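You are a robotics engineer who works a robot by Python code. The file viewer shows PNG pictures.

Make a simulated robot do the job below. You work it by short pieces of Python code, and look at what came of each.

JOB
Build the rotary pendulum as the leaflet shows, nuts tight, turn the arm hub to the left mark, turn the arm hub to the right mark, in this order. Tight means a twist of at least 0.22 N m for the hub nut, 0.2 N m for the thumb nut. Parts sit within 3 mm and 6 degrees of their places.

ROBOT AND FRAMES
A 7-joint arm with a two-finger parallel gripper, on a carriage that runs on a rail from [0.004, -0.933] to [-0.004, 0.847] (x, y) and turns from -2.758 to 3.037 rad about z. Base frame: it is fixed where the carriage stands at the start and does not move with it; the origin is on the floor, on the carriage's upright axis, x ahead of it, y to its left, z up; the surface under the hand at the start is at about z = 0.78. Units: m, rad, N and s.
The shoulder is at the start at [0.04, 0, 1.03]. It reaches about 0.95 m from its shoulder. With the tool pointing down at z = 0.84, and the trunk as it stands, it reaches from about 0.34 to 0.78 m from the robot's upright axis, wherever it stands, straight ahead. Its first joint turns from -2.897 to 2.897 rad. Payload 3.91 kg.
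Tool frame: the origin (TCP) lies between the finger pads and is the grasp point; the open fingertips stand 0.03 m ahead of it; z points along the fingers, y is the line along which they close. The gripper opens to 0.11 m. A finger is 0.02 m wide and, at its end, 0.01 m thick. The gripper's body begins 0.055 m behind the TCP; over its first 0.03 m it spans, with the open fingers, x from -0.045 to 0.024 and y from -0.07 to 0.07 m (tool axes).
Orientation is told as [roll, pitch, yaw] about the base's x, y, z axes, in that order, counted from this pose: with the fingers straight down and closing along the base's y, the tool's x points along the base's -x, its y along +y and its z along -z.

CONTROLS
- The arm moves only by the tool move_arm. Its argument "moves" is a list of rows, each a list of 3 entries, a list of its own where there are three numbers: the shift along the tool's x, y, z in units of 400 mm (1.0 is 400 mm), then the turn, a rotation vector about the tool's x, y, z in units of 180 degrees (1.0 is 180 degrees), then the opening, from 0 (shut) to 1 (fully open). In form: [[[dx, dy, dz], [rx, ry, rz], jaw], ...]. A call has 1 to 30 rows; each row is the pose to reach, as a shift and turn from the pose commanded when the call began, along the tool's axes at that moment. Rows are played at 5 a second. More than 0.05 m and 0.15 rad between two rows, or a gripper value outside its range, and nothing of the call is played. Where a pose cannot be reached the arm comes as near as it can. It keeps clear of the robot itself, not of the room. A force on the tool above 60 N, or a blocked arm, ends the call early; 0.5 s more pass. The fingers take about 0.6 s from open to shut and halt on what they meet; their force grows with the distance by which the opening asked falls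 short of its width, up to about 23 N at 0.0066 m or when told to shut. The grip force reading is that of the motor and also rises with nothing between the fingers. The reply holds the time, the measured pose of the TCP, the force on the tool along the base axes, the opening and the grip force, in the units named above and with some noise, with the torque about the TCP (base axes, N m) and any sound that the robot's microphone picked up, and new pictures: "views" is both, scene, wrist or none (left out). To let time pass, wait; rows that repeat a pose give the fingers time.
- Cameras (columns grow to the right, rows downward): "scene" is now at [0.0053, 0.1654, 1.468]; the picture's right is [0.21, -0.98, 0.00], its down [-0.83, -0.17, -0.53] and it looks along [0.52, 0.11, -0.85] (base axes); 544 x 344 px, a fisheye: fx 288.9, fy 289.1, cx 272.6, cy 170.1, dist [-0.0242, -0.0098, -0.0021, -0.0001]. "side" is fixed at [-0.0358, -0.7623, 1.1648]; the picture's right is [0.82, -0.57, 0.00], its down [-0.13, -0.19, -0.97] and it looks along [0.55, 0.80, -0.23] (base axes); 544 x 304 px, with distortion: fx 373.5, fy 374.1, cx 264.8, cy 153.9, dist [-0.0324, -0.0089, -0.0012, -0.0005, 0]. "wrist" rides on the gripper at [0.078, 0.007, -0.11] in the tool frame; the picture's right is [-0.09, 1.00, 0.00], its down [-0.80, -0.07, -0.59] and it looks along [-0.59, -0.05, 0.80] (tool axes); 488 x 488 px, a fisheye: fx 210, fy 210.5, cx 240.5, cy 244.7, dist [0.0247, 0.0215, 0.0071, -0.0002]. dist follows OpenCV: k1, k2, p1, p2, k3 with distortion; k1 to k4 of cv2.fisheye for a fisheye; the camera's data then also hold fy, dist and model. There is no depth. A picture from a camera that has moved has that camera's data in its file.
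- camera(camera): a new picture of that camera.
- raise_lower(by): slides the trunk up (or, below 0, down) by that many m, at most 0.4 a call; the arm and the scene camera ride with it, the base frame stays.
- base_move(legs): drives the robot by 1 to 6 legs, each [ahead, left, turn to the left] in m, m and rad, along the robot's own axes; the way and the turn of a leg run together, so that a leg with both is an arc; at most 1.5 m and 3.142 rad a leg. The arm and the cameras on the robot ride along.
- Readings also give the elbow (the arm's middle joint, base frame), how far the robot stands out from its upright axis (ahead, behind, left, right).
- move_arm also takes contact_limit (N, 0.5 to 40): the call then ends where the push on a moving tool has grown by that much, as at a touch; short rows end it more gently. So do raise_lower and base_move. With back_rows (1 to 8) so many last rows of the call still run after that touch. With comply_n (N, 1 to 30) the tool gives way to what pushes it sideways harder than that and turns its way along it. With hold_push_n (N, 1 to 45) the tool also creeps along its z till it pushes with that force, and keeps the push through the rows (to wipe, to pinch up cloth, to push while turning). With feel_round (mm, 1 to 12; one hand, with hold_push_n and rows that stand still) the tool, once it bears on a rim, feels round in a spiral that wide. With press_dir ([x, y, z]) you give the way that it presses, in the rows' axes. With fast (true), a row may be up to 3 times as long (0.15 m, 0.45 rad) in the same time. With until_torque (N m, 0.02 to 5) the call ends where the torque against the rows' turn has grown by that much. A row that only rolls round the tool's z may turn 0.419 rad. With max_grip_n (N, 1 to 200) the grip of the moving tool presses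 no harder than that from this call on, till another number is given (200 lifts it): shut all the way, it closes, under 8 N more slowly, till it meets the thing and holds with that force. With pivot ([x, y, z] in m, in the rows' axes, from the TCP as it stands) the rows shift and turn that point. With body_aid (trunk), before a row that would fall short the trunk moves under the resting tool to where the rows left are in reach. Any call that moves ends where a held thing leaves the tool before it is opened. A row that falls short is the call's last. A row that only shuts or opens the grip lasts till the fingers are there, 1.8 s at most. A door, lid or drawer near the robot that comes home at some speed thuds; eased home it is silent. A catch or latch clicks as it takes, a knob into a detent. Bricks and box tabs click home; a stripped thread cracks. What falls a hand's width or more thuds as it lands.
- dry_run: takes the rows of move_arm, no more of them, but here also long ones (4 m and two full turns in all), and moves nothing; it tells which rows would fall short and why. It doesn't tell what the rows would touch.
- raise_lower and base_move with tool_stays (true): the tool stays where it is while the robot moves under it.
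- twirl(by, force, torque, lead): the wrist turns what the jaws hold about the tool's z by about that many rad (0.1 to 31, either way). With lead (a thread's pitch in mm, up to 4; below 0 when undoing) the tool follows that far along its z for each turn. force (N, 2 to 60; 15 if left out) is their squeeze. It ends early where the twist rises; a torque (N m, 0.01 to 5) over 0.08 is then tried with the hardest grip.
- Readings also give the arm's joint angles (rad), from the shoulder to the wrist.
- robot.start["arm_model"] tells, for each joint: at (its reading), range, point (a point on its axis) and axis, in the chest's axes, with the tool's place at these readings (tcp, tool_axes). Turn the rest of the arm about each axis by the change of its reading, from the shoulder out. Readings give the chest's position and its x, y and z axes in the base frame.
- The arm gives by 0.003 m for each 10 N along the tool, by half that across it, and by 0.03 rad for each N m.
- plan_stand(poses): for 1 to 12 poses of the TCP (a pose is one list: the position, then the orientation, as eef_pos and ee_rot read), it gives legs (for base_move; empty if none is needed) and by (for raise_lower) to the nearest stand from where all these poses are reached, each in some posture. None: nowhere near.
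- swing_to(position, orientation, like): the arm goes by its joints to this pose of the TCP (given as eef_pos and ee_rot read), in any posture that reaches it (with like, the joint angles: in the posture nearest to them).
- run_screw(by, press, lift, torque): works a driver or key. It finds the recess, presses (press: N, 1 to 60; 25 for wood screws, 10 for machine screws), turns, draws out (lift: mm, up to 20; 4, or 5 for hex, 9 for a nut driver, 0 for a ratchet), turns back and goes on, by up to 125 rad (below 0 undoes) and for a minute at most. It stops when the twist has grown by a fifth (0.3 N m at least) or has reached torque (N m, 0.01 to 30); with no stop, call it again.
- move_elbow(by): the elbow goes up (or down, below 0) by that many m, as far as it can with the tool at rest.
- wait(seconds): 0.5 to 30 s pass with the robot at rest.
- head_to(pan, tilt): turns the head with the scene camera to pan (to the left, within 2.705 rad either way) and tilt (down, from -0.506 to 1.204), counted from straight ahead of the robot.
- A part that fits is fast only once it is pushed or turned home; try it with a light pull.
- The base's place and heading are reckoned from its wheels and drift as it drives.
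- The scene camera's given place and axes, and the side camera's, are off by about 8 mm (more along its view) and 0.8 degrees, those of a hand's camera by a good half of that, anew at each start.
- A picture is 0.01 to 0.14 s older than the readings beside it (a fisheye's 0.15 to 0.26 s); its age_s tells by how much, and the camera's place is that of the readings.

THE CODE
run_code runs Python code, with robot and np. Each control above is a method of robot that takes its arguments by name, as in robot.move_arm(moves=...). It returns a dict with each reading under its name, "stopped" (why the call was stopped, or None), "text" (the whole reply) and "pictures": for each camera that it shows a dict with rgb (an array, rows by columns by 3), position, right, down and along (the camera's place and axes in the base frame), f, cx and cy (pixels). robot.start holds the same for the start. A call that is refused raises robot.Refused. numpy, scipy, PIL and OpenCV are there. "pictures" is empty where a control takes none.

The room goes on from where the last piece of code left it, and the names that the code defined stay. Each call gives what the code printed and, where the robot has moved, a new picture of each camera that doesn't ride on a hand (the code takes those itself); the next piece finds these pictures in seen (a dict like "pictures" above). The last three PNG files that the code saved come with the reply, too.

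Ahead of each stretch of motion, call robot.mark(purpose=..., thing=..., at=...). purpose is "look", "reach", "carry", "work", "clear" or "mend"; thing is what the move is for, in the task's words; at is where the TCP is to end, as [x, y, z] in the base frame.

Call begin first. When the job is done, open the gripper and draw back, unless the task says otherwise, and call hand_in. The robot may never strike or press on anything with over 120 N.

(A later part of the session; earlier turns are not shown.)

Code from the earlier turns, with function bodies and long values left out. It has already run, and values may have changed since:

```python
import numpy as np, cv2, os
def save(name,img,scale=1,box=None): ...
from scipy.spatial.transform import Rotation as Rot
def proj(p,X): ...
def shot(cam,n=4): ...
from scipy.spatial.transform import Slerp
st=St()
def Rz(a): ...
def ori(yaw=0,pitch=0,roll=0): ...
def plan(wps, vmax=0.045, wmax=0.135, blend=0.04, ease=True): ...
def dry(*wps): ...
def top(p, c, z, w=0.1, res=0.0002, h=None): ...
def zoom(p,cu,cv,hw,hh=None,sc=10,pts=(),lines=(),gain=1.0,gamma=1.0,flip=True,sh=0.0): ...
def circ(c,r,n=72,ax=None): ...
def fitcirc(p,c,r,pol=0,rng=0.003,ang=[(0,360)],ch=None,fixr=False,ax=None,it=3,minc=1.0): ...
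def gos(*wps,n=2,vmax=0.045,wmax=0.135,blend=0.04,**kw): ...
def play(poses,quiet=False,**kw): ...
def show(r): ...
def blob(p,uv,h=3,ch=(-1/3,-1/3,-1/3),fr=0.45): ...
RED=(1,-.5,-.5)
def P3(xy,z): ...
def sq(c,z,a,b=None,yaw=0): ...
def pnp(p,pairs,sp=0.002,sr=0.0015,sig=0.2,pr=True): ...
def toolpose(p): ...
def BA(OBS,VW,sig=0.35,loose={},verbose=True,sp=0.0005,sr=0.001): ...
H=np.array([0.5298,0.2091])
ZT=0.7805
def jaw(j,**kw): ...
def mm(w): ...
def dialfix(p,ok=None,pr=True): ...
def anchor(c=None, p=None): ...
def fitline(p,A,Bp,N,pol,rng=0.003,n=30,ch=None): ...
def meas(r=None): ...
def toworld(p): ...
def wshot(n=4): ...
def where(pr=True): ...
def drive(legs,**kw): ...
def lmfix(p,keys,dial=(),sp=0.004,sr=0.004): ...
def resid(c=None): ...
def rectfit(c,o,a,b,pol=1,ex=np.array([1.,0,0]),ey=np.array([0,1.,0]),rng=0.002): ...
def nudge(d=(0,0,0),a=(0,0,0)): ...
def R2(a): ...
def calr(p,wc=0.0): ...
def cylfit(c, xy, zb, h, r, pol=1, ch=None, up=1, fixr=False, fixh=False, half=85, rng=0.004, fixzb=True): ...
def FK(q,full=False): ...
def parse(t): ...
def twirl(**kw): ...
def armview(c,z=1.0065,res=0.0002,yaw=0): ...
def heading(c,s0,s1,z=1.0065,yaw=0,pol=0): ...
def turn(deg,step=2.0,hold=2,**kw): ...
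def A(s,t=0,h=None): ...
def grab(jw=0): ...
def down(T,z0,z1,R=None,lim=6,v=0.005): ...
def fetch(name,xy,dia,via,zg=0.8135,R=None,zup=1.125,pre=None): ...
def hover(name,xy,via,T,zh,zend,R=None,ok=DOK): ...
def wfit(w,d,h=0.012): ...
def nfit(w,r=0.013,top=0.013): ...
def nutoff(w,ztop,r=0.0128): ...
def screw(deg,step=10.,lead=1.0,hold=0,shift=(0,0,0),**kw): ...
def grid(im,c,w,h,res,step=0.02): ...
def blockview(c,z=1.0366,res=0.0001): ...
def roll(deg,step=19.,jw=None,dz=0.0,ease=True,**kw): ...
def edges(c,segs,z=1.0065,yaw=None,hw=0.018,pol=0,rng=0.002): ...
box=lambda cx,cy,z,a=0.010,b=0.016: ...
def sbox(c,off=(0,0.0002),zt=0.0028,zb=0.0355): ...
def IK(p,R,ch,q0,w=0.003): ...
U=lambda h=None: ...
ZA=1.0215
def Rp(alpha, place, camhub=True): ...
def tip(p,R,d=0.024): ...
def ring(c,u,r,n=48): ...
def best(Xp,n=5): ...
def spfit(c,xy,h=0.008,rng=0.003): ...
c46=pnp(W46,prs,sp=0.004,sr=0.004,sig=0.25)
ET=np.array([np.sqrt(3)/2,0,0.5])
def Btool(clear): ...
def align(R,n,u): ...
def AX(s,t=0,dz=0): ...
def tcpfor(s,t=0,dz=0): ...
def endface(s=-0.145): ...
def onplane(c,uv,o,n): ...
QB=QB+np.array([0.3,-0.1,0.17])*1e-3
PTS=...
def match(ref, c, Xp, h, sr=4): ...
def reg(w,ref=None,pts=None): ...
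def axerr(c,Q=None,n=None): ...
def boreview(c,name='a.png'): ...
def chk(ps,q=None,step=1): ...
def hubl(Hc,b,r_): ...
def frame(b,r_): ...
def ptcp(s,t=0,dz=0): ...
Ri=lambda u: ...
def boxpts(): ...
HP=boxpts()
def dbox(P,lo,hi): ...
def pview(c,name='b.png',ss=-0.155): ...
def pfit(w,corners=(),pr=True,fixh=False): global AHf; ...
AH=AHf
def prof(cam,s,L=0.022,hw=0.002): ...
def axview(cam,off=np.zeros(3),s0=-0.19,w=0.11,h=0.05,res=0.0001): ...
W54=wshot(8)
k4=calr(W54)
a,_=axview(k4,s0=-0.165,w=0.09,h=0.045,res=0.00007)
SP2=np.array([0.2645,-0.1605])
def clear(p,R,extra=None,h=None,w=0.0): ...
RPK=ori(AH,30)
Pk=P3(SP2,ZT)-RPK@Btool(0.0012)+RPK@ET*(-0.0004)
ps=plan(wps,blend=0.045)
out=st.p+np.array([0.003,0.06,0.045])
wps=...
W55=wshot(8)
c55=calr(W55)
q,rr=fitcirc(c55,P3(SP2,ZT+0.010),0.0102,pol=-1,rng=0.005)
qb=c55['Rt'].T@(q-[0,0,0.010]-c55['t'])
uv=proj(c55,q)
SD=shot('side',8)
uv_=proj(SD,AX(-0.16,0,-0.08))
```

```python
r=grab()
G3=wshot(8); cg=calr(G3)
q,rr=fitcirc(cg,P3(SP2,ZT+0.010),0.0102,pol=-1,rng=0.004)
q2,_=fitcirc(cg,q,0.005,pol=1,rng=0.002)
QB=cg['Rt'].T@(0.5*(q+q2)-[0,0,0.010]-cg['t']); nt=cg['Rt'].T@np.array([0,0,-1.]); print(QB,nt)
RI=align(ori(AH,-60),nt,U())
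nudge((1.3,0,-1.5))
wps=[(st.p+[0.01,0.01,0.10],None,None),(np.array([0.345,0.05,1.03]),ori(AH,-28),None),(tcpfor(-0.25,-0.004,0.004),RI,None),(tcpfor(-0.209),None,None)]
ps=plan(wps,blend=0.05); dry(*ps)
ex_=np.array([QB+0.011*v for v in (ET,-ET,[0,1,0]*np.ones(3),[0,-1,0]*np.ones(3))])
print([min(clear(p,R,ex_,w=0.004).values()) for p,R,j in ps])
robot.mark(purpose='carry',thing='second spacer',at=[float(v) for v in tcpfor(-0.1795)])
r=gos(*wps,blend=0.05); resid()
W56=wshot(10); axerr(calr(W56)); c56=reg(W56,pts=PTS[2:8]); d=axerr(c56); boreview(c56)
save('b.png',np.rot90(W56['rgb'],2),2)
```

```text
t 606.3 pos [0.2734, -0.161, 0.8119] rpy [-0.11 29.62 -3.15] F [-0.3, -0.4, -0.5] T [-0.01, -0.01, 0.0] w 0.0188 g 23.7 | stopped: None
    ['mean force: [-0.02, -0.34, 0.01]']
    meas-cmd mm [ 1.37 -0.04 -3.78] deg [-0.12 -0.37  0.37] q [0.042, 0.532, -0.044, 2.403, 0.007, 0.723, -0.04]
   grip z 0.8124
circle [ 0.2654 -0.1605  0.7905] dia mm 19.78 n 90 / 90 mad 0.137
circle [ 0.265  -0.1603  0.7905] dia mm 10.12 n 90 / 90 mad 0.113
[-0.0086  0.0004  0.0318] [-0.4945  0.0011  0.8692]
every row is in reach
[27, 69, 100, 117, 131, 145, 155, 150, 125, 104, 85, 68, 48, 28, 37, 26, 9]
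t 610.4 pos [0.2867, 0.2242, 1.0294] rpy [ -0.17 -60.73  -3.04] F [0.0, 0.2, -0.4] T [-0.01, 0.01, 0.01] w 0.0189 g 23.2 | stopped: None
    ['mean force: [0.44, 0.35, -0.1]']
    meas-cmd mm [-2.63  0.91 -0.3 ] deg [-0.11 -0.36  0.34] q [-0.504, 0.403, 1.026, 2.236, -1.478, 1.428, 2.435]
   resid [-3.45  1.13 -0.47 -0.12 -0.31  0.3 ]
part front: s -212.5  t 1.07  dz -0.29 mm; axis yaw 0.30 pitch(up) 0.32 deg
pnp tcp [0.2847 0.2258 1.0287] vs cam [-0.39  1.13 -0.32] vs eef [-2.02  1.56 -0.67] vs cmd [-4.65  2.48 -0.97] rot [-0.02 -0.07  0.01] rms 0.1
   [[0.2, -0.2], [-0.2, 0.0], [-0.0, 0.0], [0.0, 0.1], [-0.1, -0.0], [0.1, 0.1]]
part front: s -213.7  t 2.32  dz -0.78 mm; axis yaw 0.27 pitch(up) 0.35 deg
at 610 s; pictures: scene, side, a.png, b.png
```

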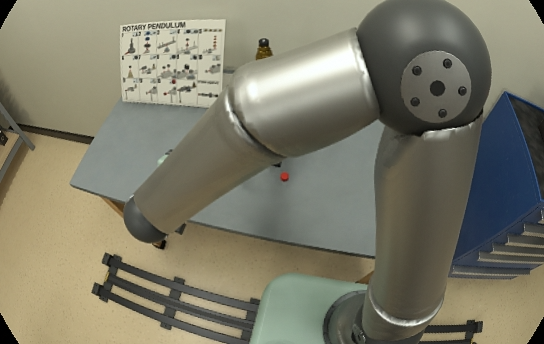

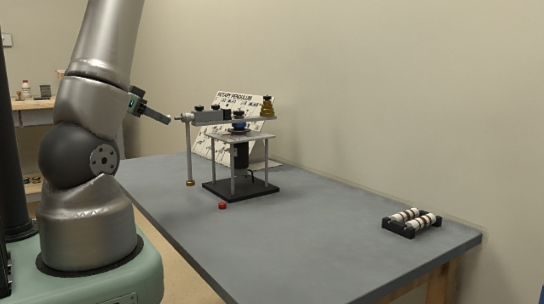

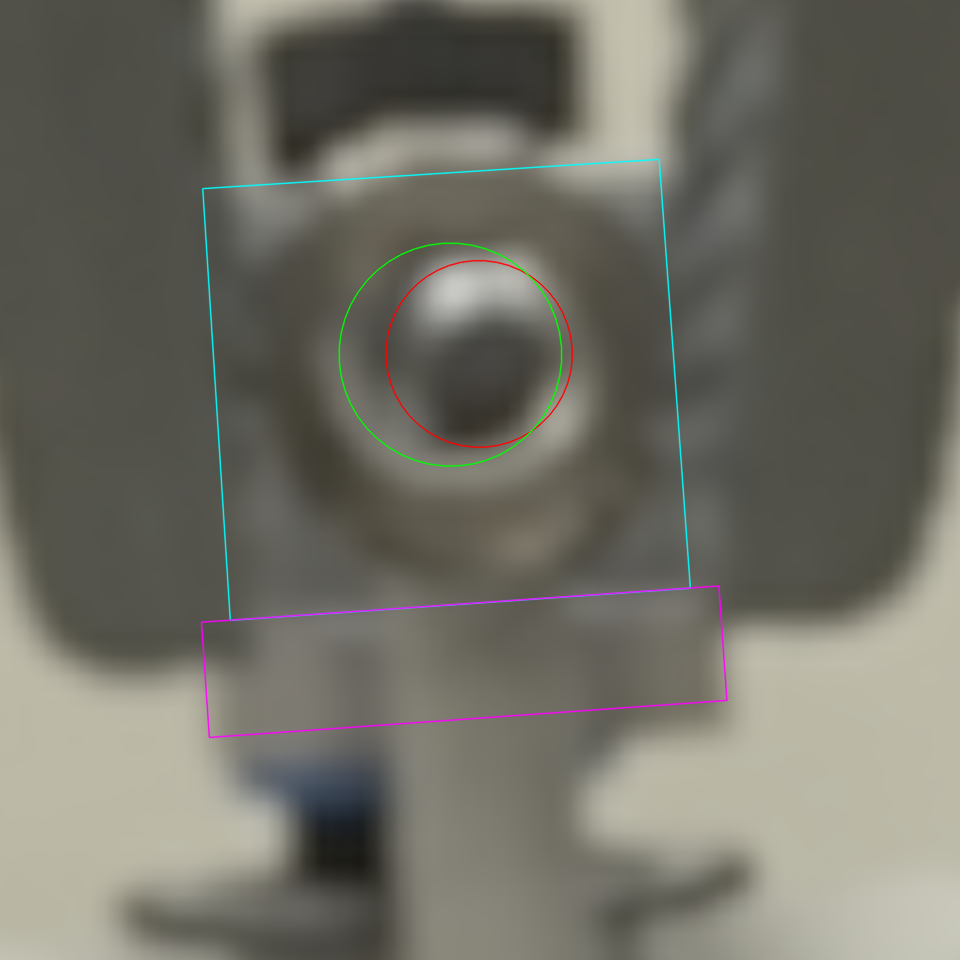

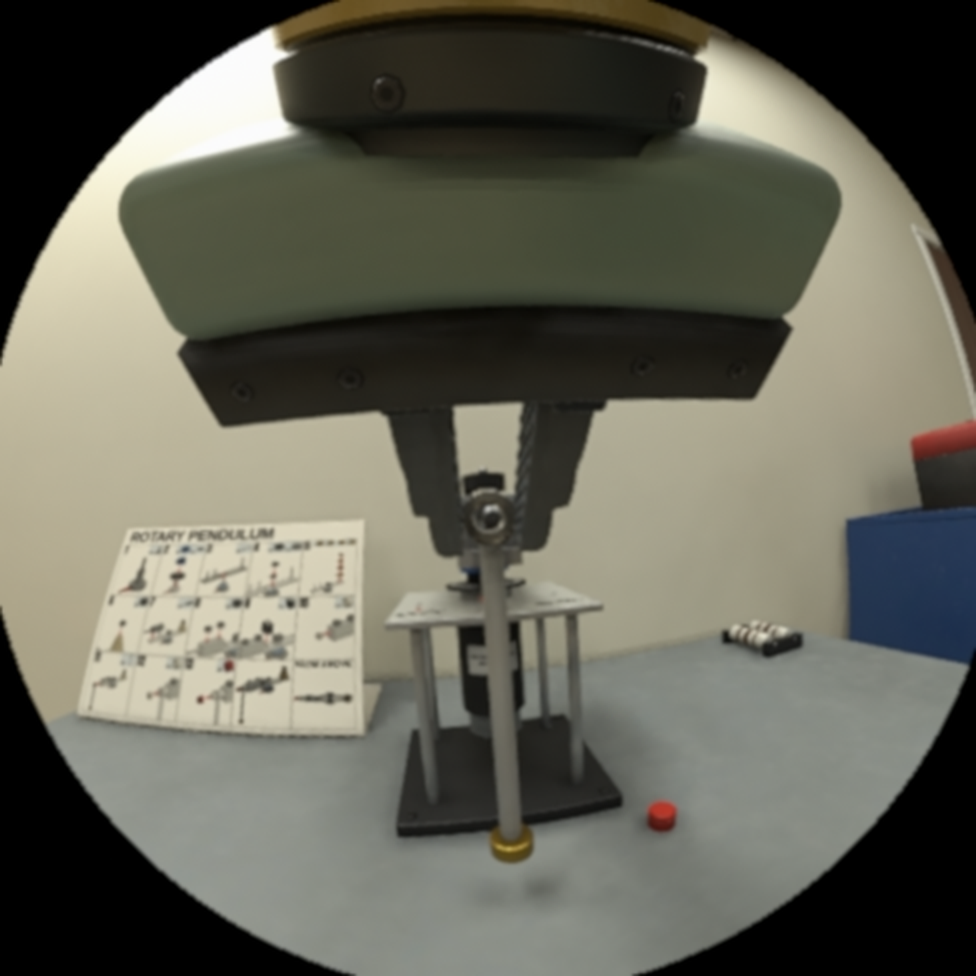

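```python
AH=-3.28
st.p=c56['t']+np.array([0.001,-0.0004,0]); st.R=RI.copy()
r=play([(tcpfor(-0.2085),RI,0),(tcpfor(-0.2035),RI,0)]+[(tcpfor(-0.2035),RI,0)]*2); resid()
W57=wshot(10); c57=reg(W57,pts=PTS[2:8]); d=axerr(c57); boreview(c57)
```

```text
t 611.2 pos [0.2955, 0.2215, 1.0309] rpy [ -0.29 -60.62  -3.04] F [-0.1, 0.5, -0.4] T [-0.04, 0.01, 0.0] w 0.0189 g 23.0 | stopped: None
    ['mean force: [-0.16, 0.51, -0.47]']
    meas-cmd mm [ 0.71 -0.81  1.2 ] deg [-0.16 -0.25  0.24] q [-0.478, 0.389, 1.023, 2.239, -1.487, 1.401, 2.419]
   resid [ 0.94 -0.73  1.06 -0.18 -0.25  0.21]
pnp tcp [0.2945 0.2212 1.0303] vs cam [-1.5  -0.47 -0.3 ] vs eef [-1.04 -0.31 -0.58] vs cmd [-0.33 -1.12  0.63] rot [-0.04 -0.08  0.  ] rms 0.14
   [[0.3, -0.1], [-0.3, -0.0], [-0.0, 0.0], [0.0, 0.1], [-0.0, -0.0], [0.0, 0.2]]
part front: s -203.7  t -1.06  dz 0.81 mm; axis yaw 0.01 pitch(up) 0.34 deg
at 611 s; pictures: scene, side, a.png
```

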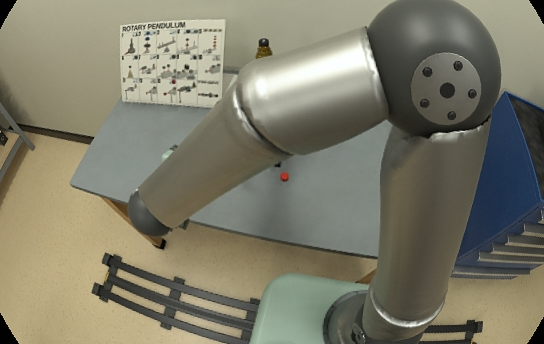

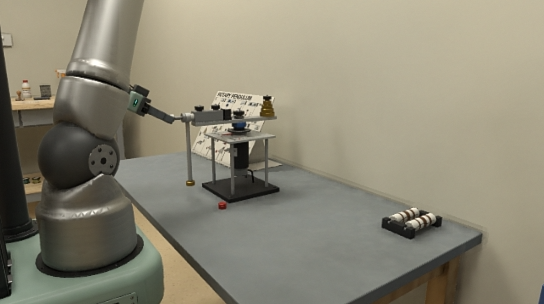

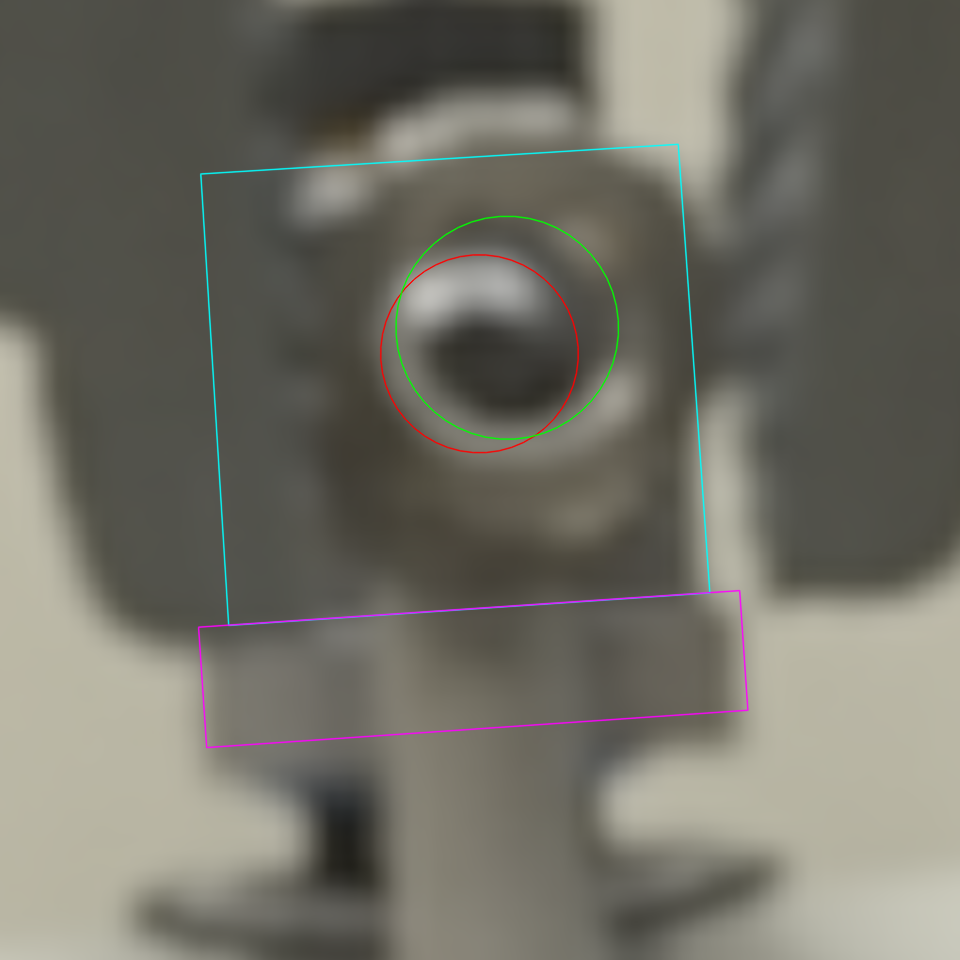

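```python
nudge((-0.2,-1.0,0.7))
ss=[-0.2025,-0.201,-0.198,-0.194,-0.189,-0.184,-0.180,-0.177]
r=play([(tcpfor(s),RI,0) for s in ss],contact_limit=5)
W58=wshot(8); c58=reg(W58,pts=PTS[2:8]); d=axerr(c58); boreview(c58)
SD=shot('side',12); a,n1=axview(SD,np.array([0.003,0,0.004])); save('b.png',a,1.3)
```

```text
t 612.7 pos [0.3018, 0.2205, 1.0301] rpy [ -0.29 -60.28  -2.86] F [-1.7, -0.1, -2.3] T [-0.02, 0.09, -0.04] w 0.0189 g 23.0 | stopped: stopped in row 5: the force on the tool changed by as much as was asked; the commanded pose now lies on the row's line, as far along as the tool got
    meas-cmd mm [-0.07 -1.4   0.4 ] deg [-0.14  0.1   0.41] q [-0.45, 0.4, 1.042, 2.234, -1.499, 1.401, 2.407]
pnp tcp [0.2996 0.222  1.0302] vs cam [ 0.61  0.58 -0.92] vs eef [-2.17  1.48  0.12] vs cmd [-2.25  0.08  0.53] rot [-0.04 -0.11  0.01] rms 0.12
   [[0.2, -0.2], [-0.2, 0.0], [-0.0, 0.0], [0.0, 0.1], [-0.1, -0.0], [0.1, 0.2]]
part front: s -198.7  t 0.15  dz 0.49 mm; axis yaw 0.24 pitch(up) -0.06 deg
at 613 s; pictures: scene, side, a.png, b.png
```

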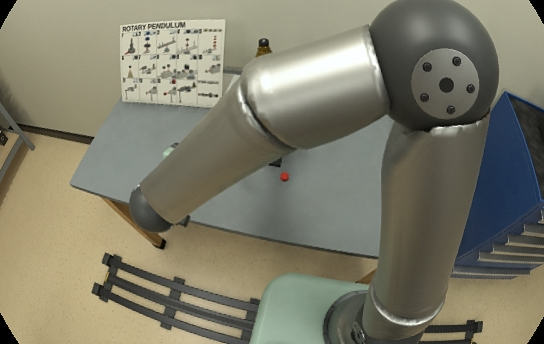

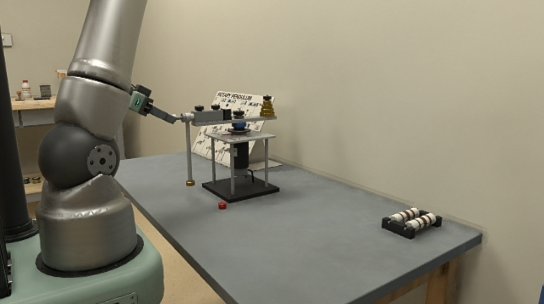

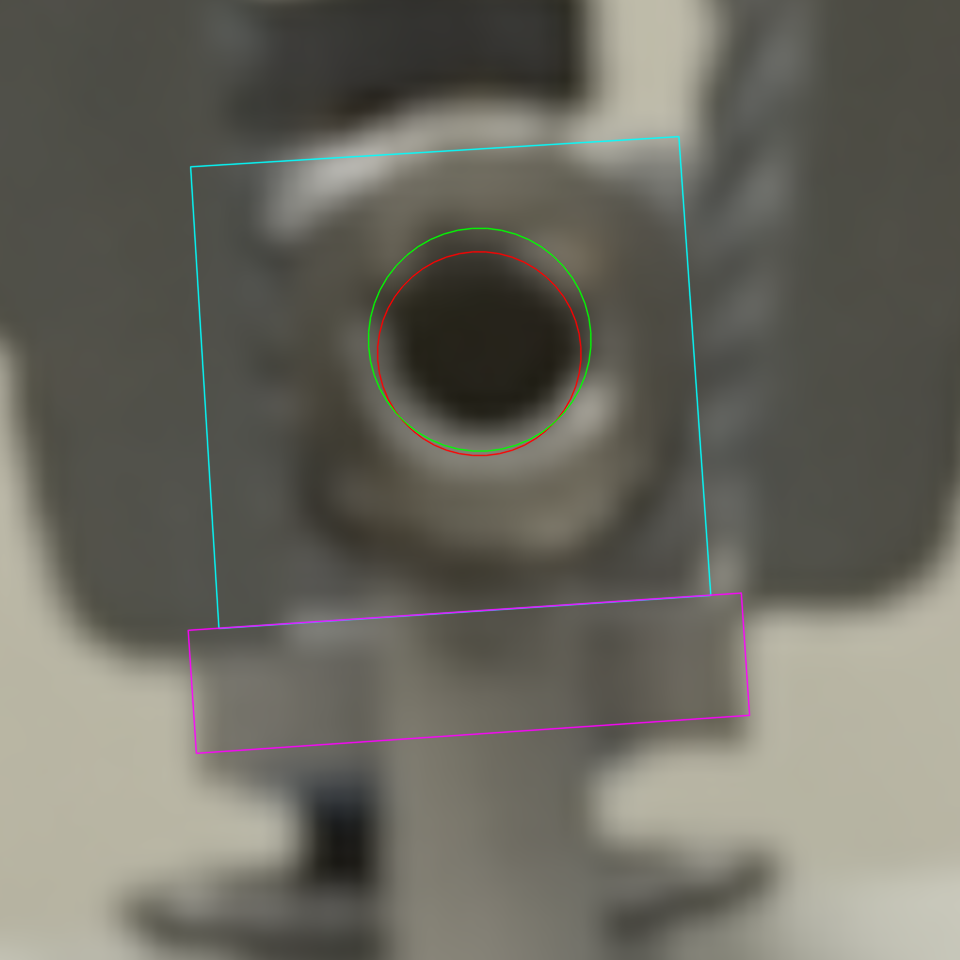

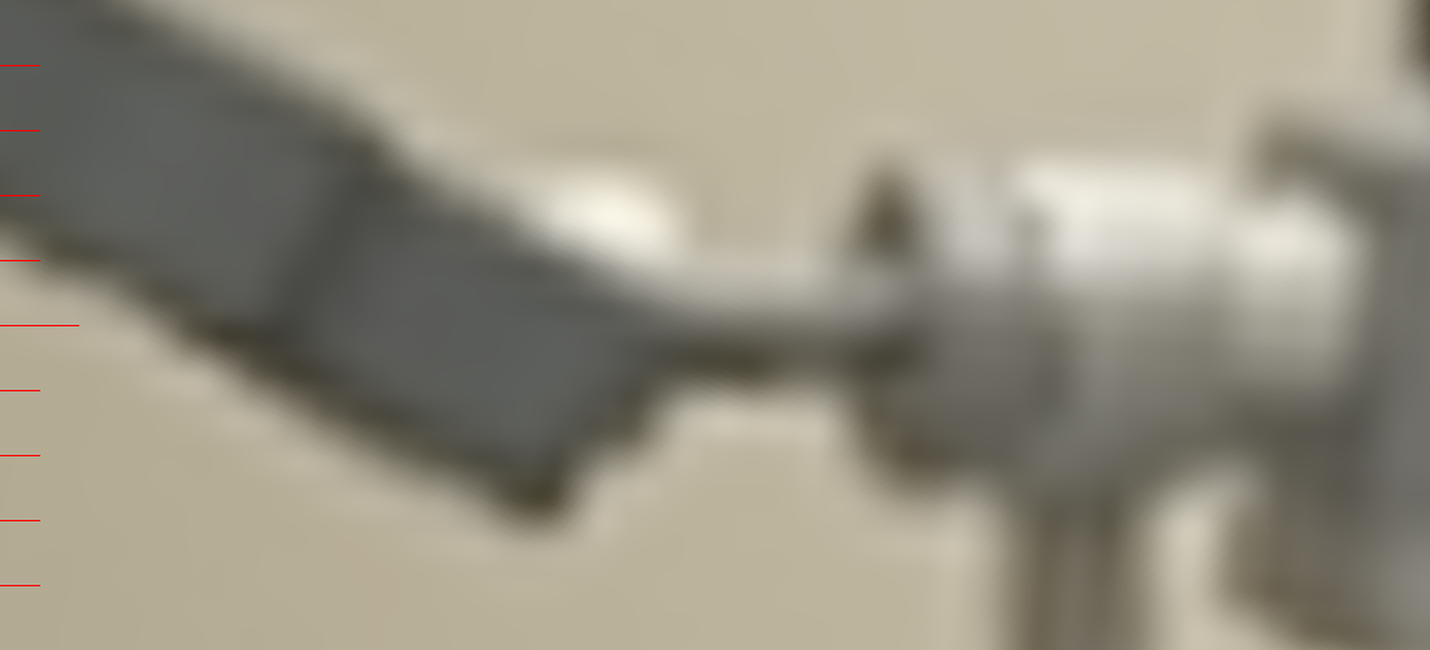

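```python
s_now=((st.p+RI@QB-P3(H,ZA))@U()); print(s_now)
nudge((-1.0,0,0.8))
ss=[s_now-0.0012,s_now+0.0005,s_now+0.003,-0.189,-0.184,-0.180,-0.177]
r=play([(tcpfor(s),RI,0) for s in ss],contact_limit=6)
W59=wshot(8); c59=reg(W59,pts=PTS[2:8]); d=axerr(c59); boreview(c59)
SD=shot('side',12); a,n1=axview(SD,np.array([0.003,0,0.004])); save('b.png',a,1.3)
```

```text
-0.19639999999999996
t 614.3 pos [0.3186, 0.2198, 1.0299] rpy [ -0.17 -60.62  -3.32] F [-5.3, 0.0, -1.2] T [-0.01, 0.09, 0.04] w 0.0189 g 23.3 | stopped: None
    meas-cmd mm [-2.64 -0.99  0.2 ] deg [-0.1  -0.25  0.05] q [-0.428, 0.407, 1.016, 2.224, -1.532, 1.377, 2.396]
pnp tcp [0.3171 0.22   1.0293] vs cam [-1.19  0.38  0.64] vs eef [-1.55  0.22 -0.61] vs cmd [-4.19 -0.77 -0.4 ] rot [ 0.05 -0.18 -0.17] rms 0.17
   [[0.5, -0.1], [-0.3, -0.0], [-0.0, 0.0], [-0.1, 0.1], [-0.1, 0.0], [0.0, 0.1]]
part front: s -181.1  t -1.08  dz -0.18 mm; axis yaw -0.27 pitch(up) 0.40 deg
at 614 s; pictures: scene, side, a.png, b.png
```

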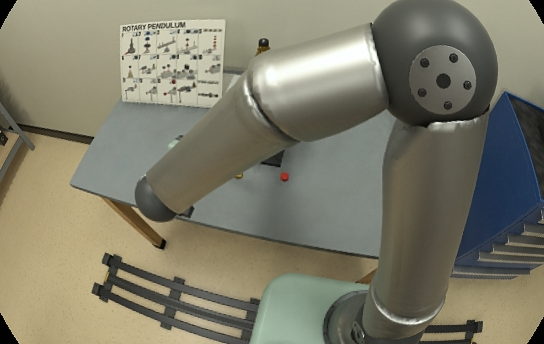

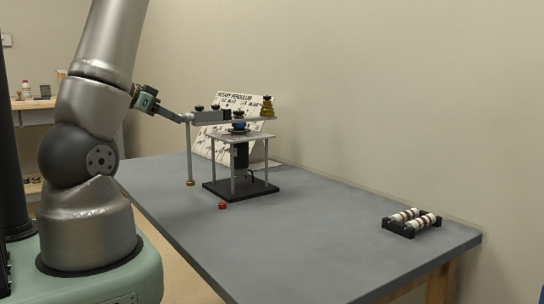

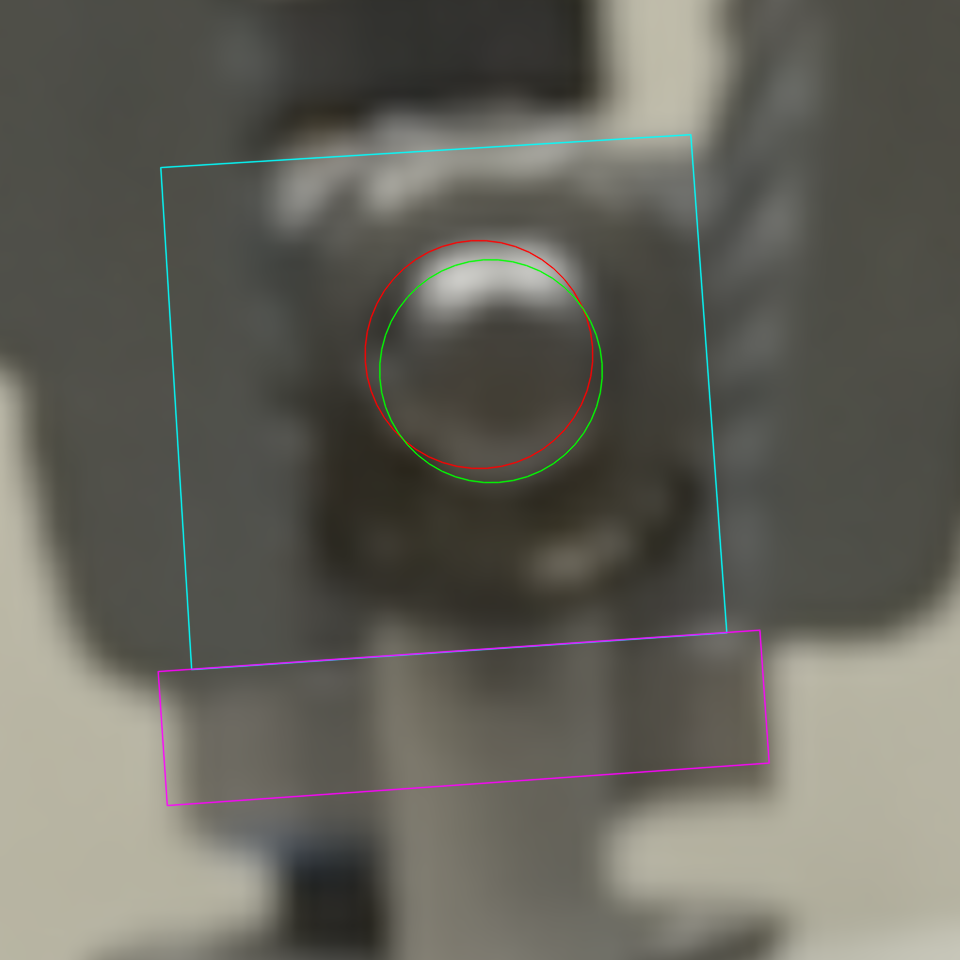

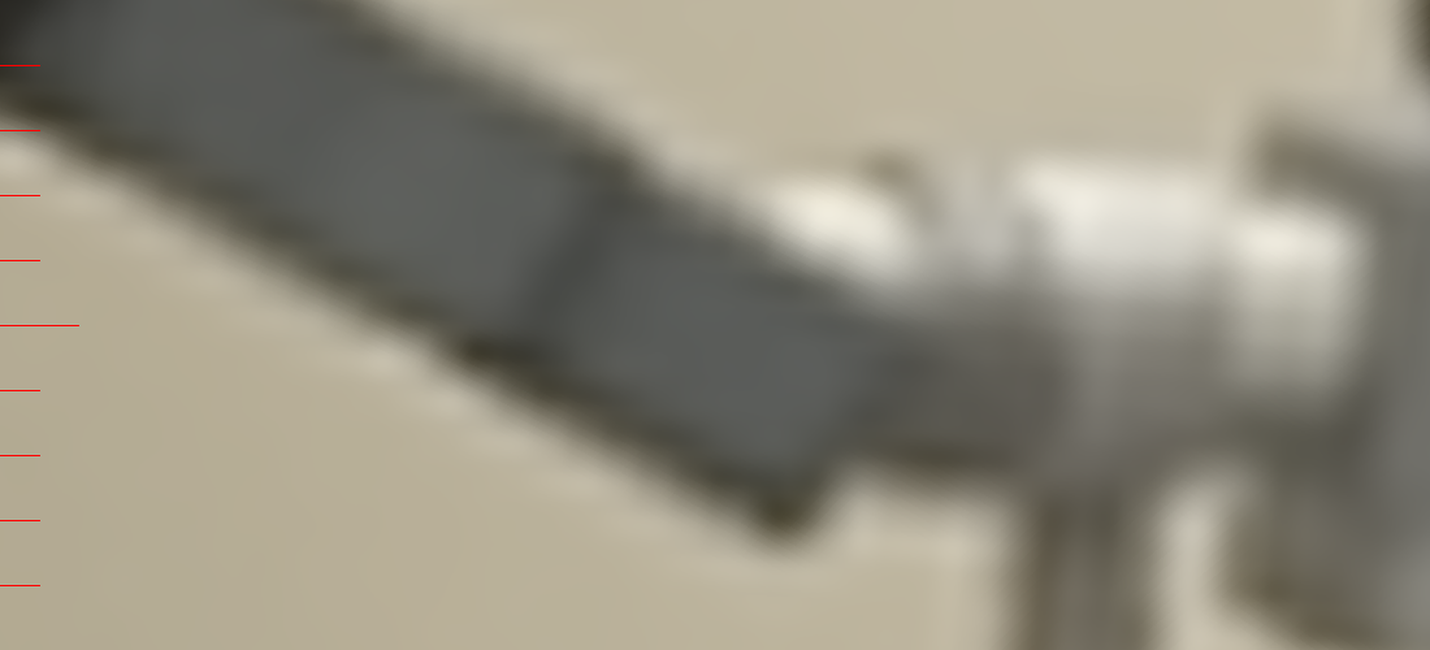

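```python
up=st.p-0.045*st.R[:,2]+[0,0,0.02]
robot.mark(purpose='clear',thing='second spacer',at=[float(v) for v in up])
r=jaw(mm(33))
AH=-2.95
W60=wshot(10); c60=reg(W60,pts=PTS[2:8]); boreview(c60)
CP=np.array([0.4083,0.1000])
im=np.hstack([grid(255*(top(c,[0.44,0.12],z,0.14,0.0002)/255)**0.6,[0.44,0.12],0.14,0.14,0.0002) for c,z in ((c46,0.7905),(c60,0.7905))]); save('b.png',im)
```

```text
t 615.6 pos [0.3198, 0.22, 1.029] rpy [ -0.06 -60.68  -3.5 ] F [-0.2, -0.2, 0.4] T [-0.02, -0.01, -0.06] w 0.033 g 0.1 | stopped: None
    ['mean force: [-0.49, -0.23, -0.11]']
    meas-cmd mm [-1.44 -0.79 -0.7 ] deg [-0.05 -0.31 -0.02] q [-0.429, 0.408, 1.014, 2.222, -1.532, 1.381, 2.398]
pnp tcp [0.3192 0.2202 1.0292] vs cam [-0.03  0.02  0.11] vs eef [-0.63  0.2   0.2 ] vs cmd [-2.07 -0.59 -0.5 ] rot [-0.03 -0.13 -0.02] rms 0.18
   [[0.5, -0.1], [-0.3, -0.1], [0.0, 0.0], [-0.0, 0.1], [-0.1, -0.0], [0.0, 0.3]]
at 616 s; pictures: scene, side, a.png, b.png
```

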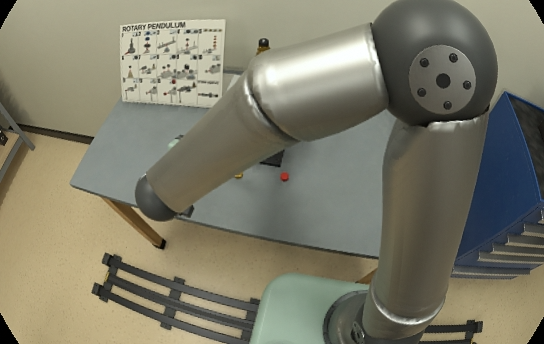

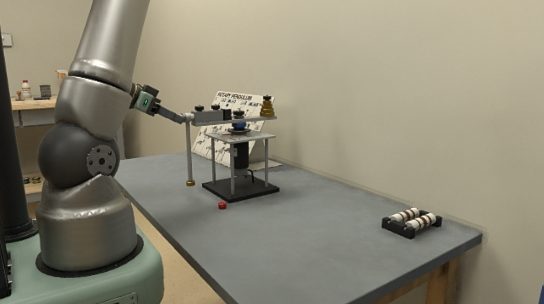

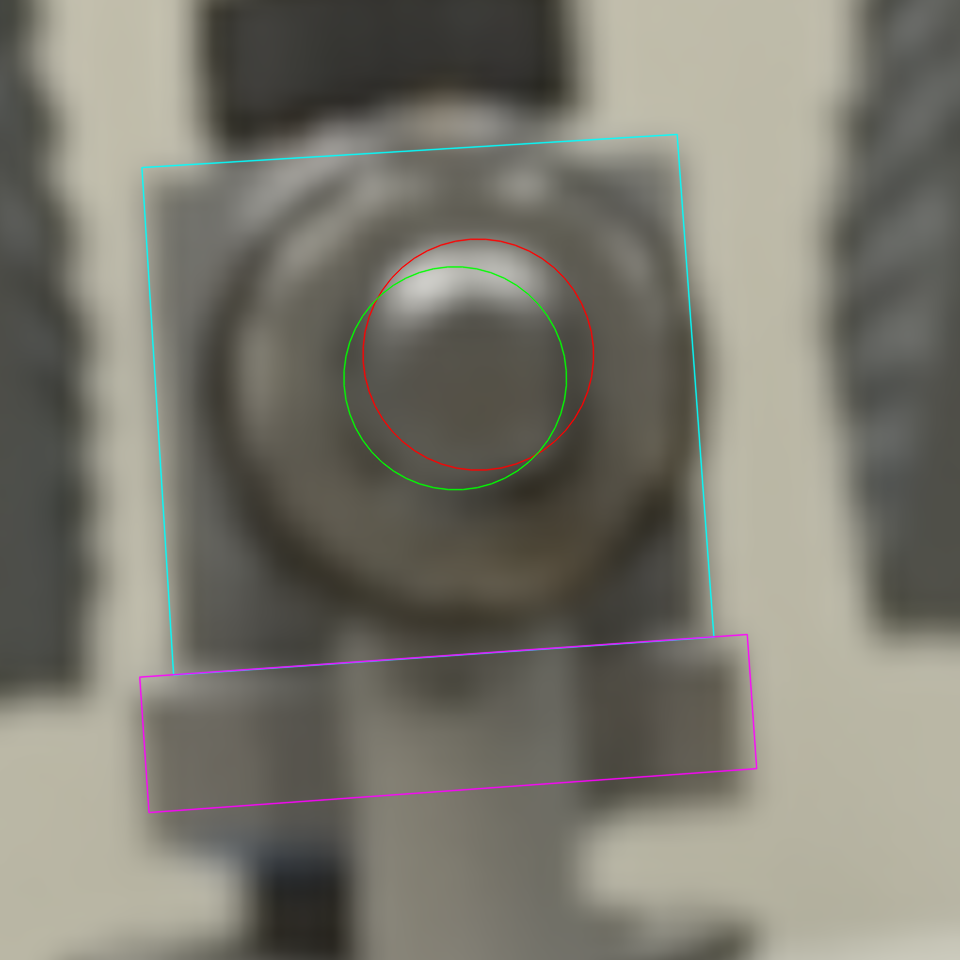

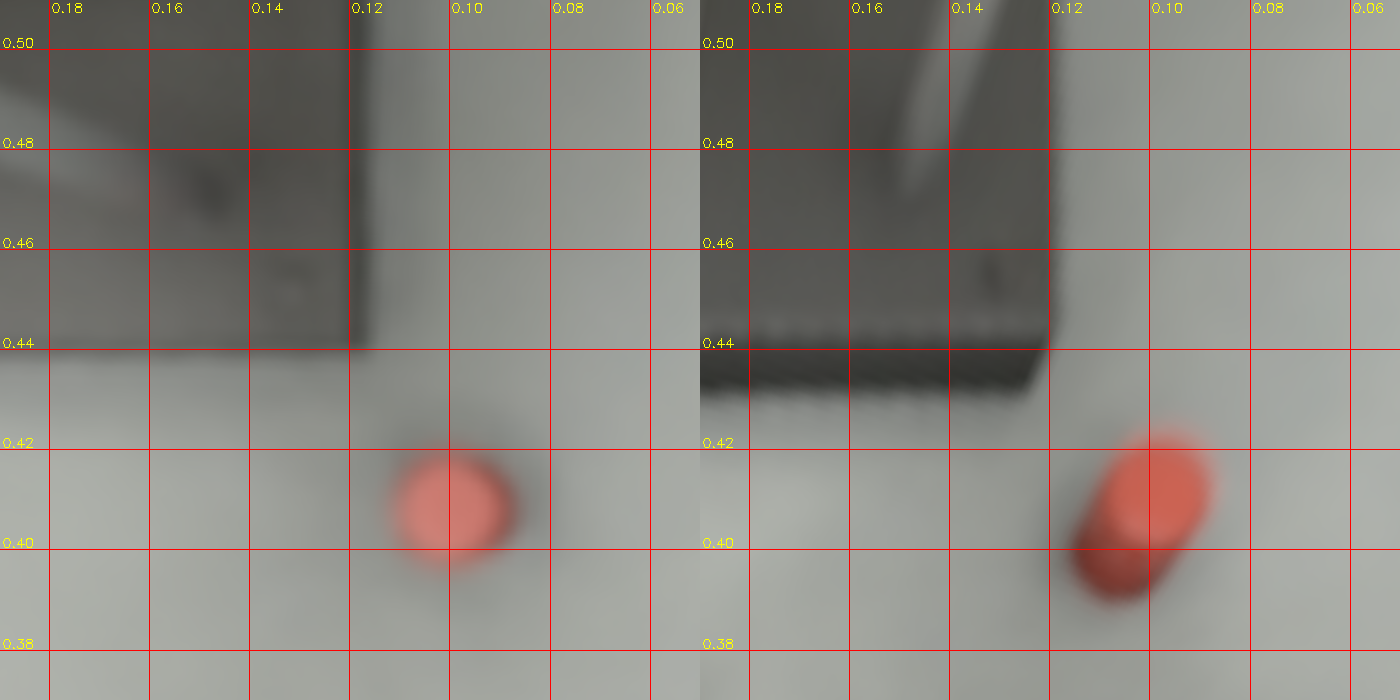

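```python
AH=-3.03
RC=ori(-90,30); Pc=P3(CP,ZT)-RC@Btool(0.0028); print(Pc)
sl=Slerp([0,1],Rot.from_matrix([st.R,RC])); Ri=lambda u:sl(u).as_matrix()
wps=[(up,None,None),(np.array([0.335,0.10,1.06]),Ri(0.3),None),(np.array([0.39,0.035,0.95]),Ri(0.8),mm(35)),(Pc+[0,-0.022,0.05],RC,None),(Pc+[0,0,0.002],None,None)]
ps=plan(wps,blend=0.04); print(len(ps)); dry(*ps); chk(ps,step=2)
for p,R,j in ps: print(np.round(p,3),clear(p,R,w=0.011))
```

```text
[0.4083 0.0929 0.8143]
19
every row is in reach
[0.303 0.222 1.049] [-0.43  0.34  1.04  2.22 -1.46  1.37  2.35] 0.0
[0.297 0.188 1.069] [-0.25  0.13  1.12  2.25 -1.24  1.17  2.32] 0.0
[0.32  0.134 1.063] [-0.13 -0.1   0.96  2.31 -0.93  0.83  2.16] 0.0
[0.34  0.096 1.046] [-0.08 -0.15  0.79  2.34 -0.66  0.66  2.  ] 0.0
[0.355 0.077 1.021] [-0.07 -0.1   0.65  2.34 -0.42  0.57  1.88] 0.0
[0.369 0.06  0.992] [-0.03 -0.02  0.55  2.34 -0.13  0.51  1.7 ] 0.0
[0.383 0.046 0.963] [0.06 0.09 0.5  2.33 0.2  0.48 1.46] 0.0
[0.396 0.048 0.92 ] [0.14 0.26 0.49 2.31 0.48 0.45 1.3 ] 0.0
[0.407 0.07  0.866] [0.23 0.51 0.58 2.27 0.7  0.37 1.2 ] 0.0
[0.408 0.093 0.816] [0.11 0.65 0.51 2.24 0.92 0.26 0.97] 0.0
[0.303 0.222 1.049] {'axle': 1, 'rod': 35, 'block': 51, 'dial': 142, 'table': 229}
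[0.291 0.209 1.067] {'axle': 20, 'rod': 54, 'block': 62, 'dial': 162, 'table': 250}
[0.297 0.188 1.069] {'axle': 14, 'rod': 48, 'block': 53, 'dial': 157, 'table': 260}
[0.309 0.161 1.066] {'axle': 21, 'rod': 44, 'block': 43, 'dial': 146, 'table': 254}
[0.32  0.134 1.063] {'axle': 45, 'rod': 58, 'block': 53, 'dial': 135, 'table': 249}
[0.332 0.11  1.056] {'axle': 65, 'rod': 77, 'block': 68, 'dial': 120, 'table': 240}
[0.34  0.096 1.046] {'axle': 71, 'rod': 88, 'block': 76, 'dial': 107, 'table': 228}
[0.347 0.085 1.035] {'axle': 74, 'rod': 92, 'block': 69, 'dial': 96, 'table': 216}
[0.355 0.077 1.021] {'axle': 77, 'rod': 92, 'block': 65, 'dial': 85, 'table': 201}
[0.362 0.068 1.006] {'axle': 83, 'rod': 97, 'block': 71, 'dial': 77, 'table': 187}
[0.369 0.06  0.992] {'axle': 82, 'rod': 107, 'block': 83, 'dial': 71, 'table': 174}
[0.376 0.051 0.978] {'axle': 86, 'rod': 105, 'block': 89, 'dial': 70, 'table': 160}
[0.383 0.046 0.963] {'axle': 92, 'rod': 107, 'block': 85, 'dial': 71, 'table': 145}
[0.389 0.043 0.947] {'axle': 97, 'rod': 110, 'block': 86, 'dial': 70, 'table': 130}
[0.396 0.048 0.92 ] {'axle': 95, 'rod': 108, 'block': 87, 'dial': 62, 'table': 104}
[0.402 0.059 0.892] {'axle': 95, 'rod': 103, 'block': 86, 'dial': 50, 'table': 78}
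[0.407 0.07  0.866] {'axle': 95, 'rod': 104, 'block': 86, 'dial': 38, 'table': 55}
[0.408 0.085 0.833] {'axle': 87, 'rod': 90, 'block': 75, 'dial': 24, 'table': 21}
[0.408 0.093 0.816] {'axle': 89, 'rod': 83, 'block': 76, 'dial': 17, 'table': 5}
at 616 s; pictures: scene, side
```

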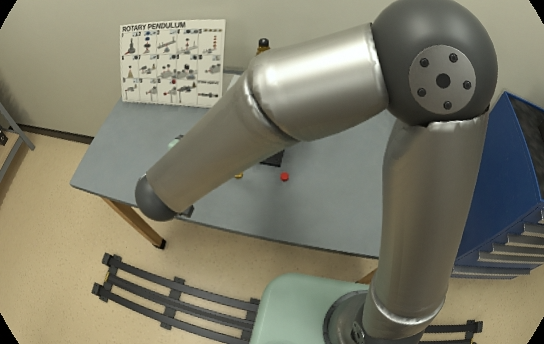

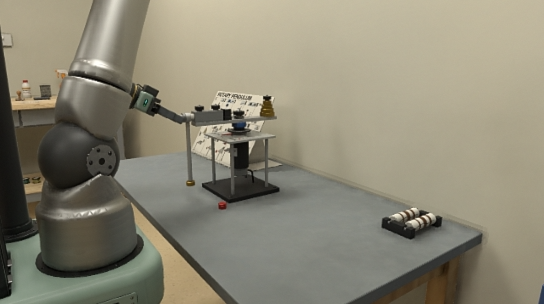

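```python
RC=ori(-68,30); Pc=P3(CP,ZT)-RC@Btool(0.0028)
up=st.p-0.055*st.R[:,2]+[0,0,0.012]
sl=Slerp([0,1],Rot.from_matrix([st.R,RC])); Ri=lambda u:sl(u).as_matrix()
wps=[(up,None,None),(np.array([0.33,0.10,1.06]),Ri(0.3),None),(np.array([0.40,0.025,0.95]),Ri(0.82),mm(35)),(Pc-0.055*RC[:,2],RC,None),(Pc+[0,0,0.002],None,None)]
ps=plan(wps,blend=0.04); dry(*ps); chk(ps,step=4)
cl=[clear(p,R,w=0.011) for p,R,j in ps]; print({k:[c[k] for c in cl] for k in cl[0]})
if min(c['dial'] for c in cl)>=10 and min(c['axle'] for c in cl[1:])>=12:
    robot.mark(purpose='reach',thing='red cap',at=[float(v) for v in Pc])
    r=gos(*wps,blend=0.04); resid()
    W61=wshot(8); c61=calr(W61)
    q,rr=fitcirc(c61,P3(CP,ZT+0.0135),0.0107,pol=-1,ch=RED,rng=0.005)
    qb=c61['Rt'].T@(q-[0,0,0.0135]-c61['t']); print('bottom centre in tool',qb,'wanted',Btool(0.0028))
    uv=proj(c61,q); save('b.png',zoom(c61,uv[0],uv[1],60,45,sc=10,lines=[circ(q,rr),circ(q-[0,0,0.0135],rr)]))
    SD=shot('side',12); a,n1=axview(SD,np.array([0.003,0,0.004])); save('a.png',a,1.3)
```

```text
every row is in reach
[0.301 0.222 1.046] [-0.45  0.34  1.02  2.22 -1.45  1.36  2.37] 0.0
[0.316 0.131 1.062] [-0.21 -0.12  0.85  2.32 -0.87  0.79  2.02] 0.0
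[0.358 0.07  1.016] [-0.16 -0.07  0.49  2.32 -0.26  0.6   1.52] 0.0
[0.395 0.035 0.955] [0.04 0.18 0.39 2.23 0.29 0.66 1.08] 0.0
[0.414 0.085 0.831] [0.01 0.63 0.37 2.11 0.6  0.57 0.95] 0.0
[0.411 0.093 0.816] [-0.01  0.67  0.36  2.11  0.63  0.53  0.93] 0.0
{'axle': [3, 25, 20, 21, 48, 68, 70, 73, 77, 84, 96, 105, 110, 107, 99, 99, 90, 89], 'rod': [36, 59, 53, 49, 61, 80, 90, 90, 91, 97, 109, 121, 123, 119, 110, 111, 95, 86], 'block': [53, 70, 62, 50, 58, 74, 79, 71, 67, 74, 87, 102, 101, 99, 90, 82, 71, 70], 'dial': [142, 167, 162, 149, 136, 120, 106, 93, 82, 76, 74, 74, 73, 66, 45, 32, 19, 11], 'table': [226, 246, 258, 253, 248, 238, 227, 213, 198, 184, 170, 155, 139, 114, 81, 51, 20, 5]}
t 619.9 pos [0.4133, 0.0931, 0.8167] rpy [  0.29  29.97 -67.55] F [0.0, -0.5, 0.2] T [0.04, -0.04, 0.03] w 0.0339 g 0.0 | stopped: None
    ['mean force: [0.03, -0.15, -0.26]']
    meas-cmd mm [ 2.33 -0.28  0.42] deg [ 0.06 -0.24  0.31] q [0.08, 0.696, 0.483, 2.103, 0.478, 0.492, 1.052]
   resid [ 2.3  -0.51  0.65  0.08 -0.25  0.29]
circle [0.4094 0.099  0.794 ] dia mm 21.29 n 90 / 90 mad 0.1
bottom centre in tool [-0.012  -0.0014  0.0351] wanted [-0.0107  0.      0.0328]
at 620 s; pictures: scene, side, b.png, a.png
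```

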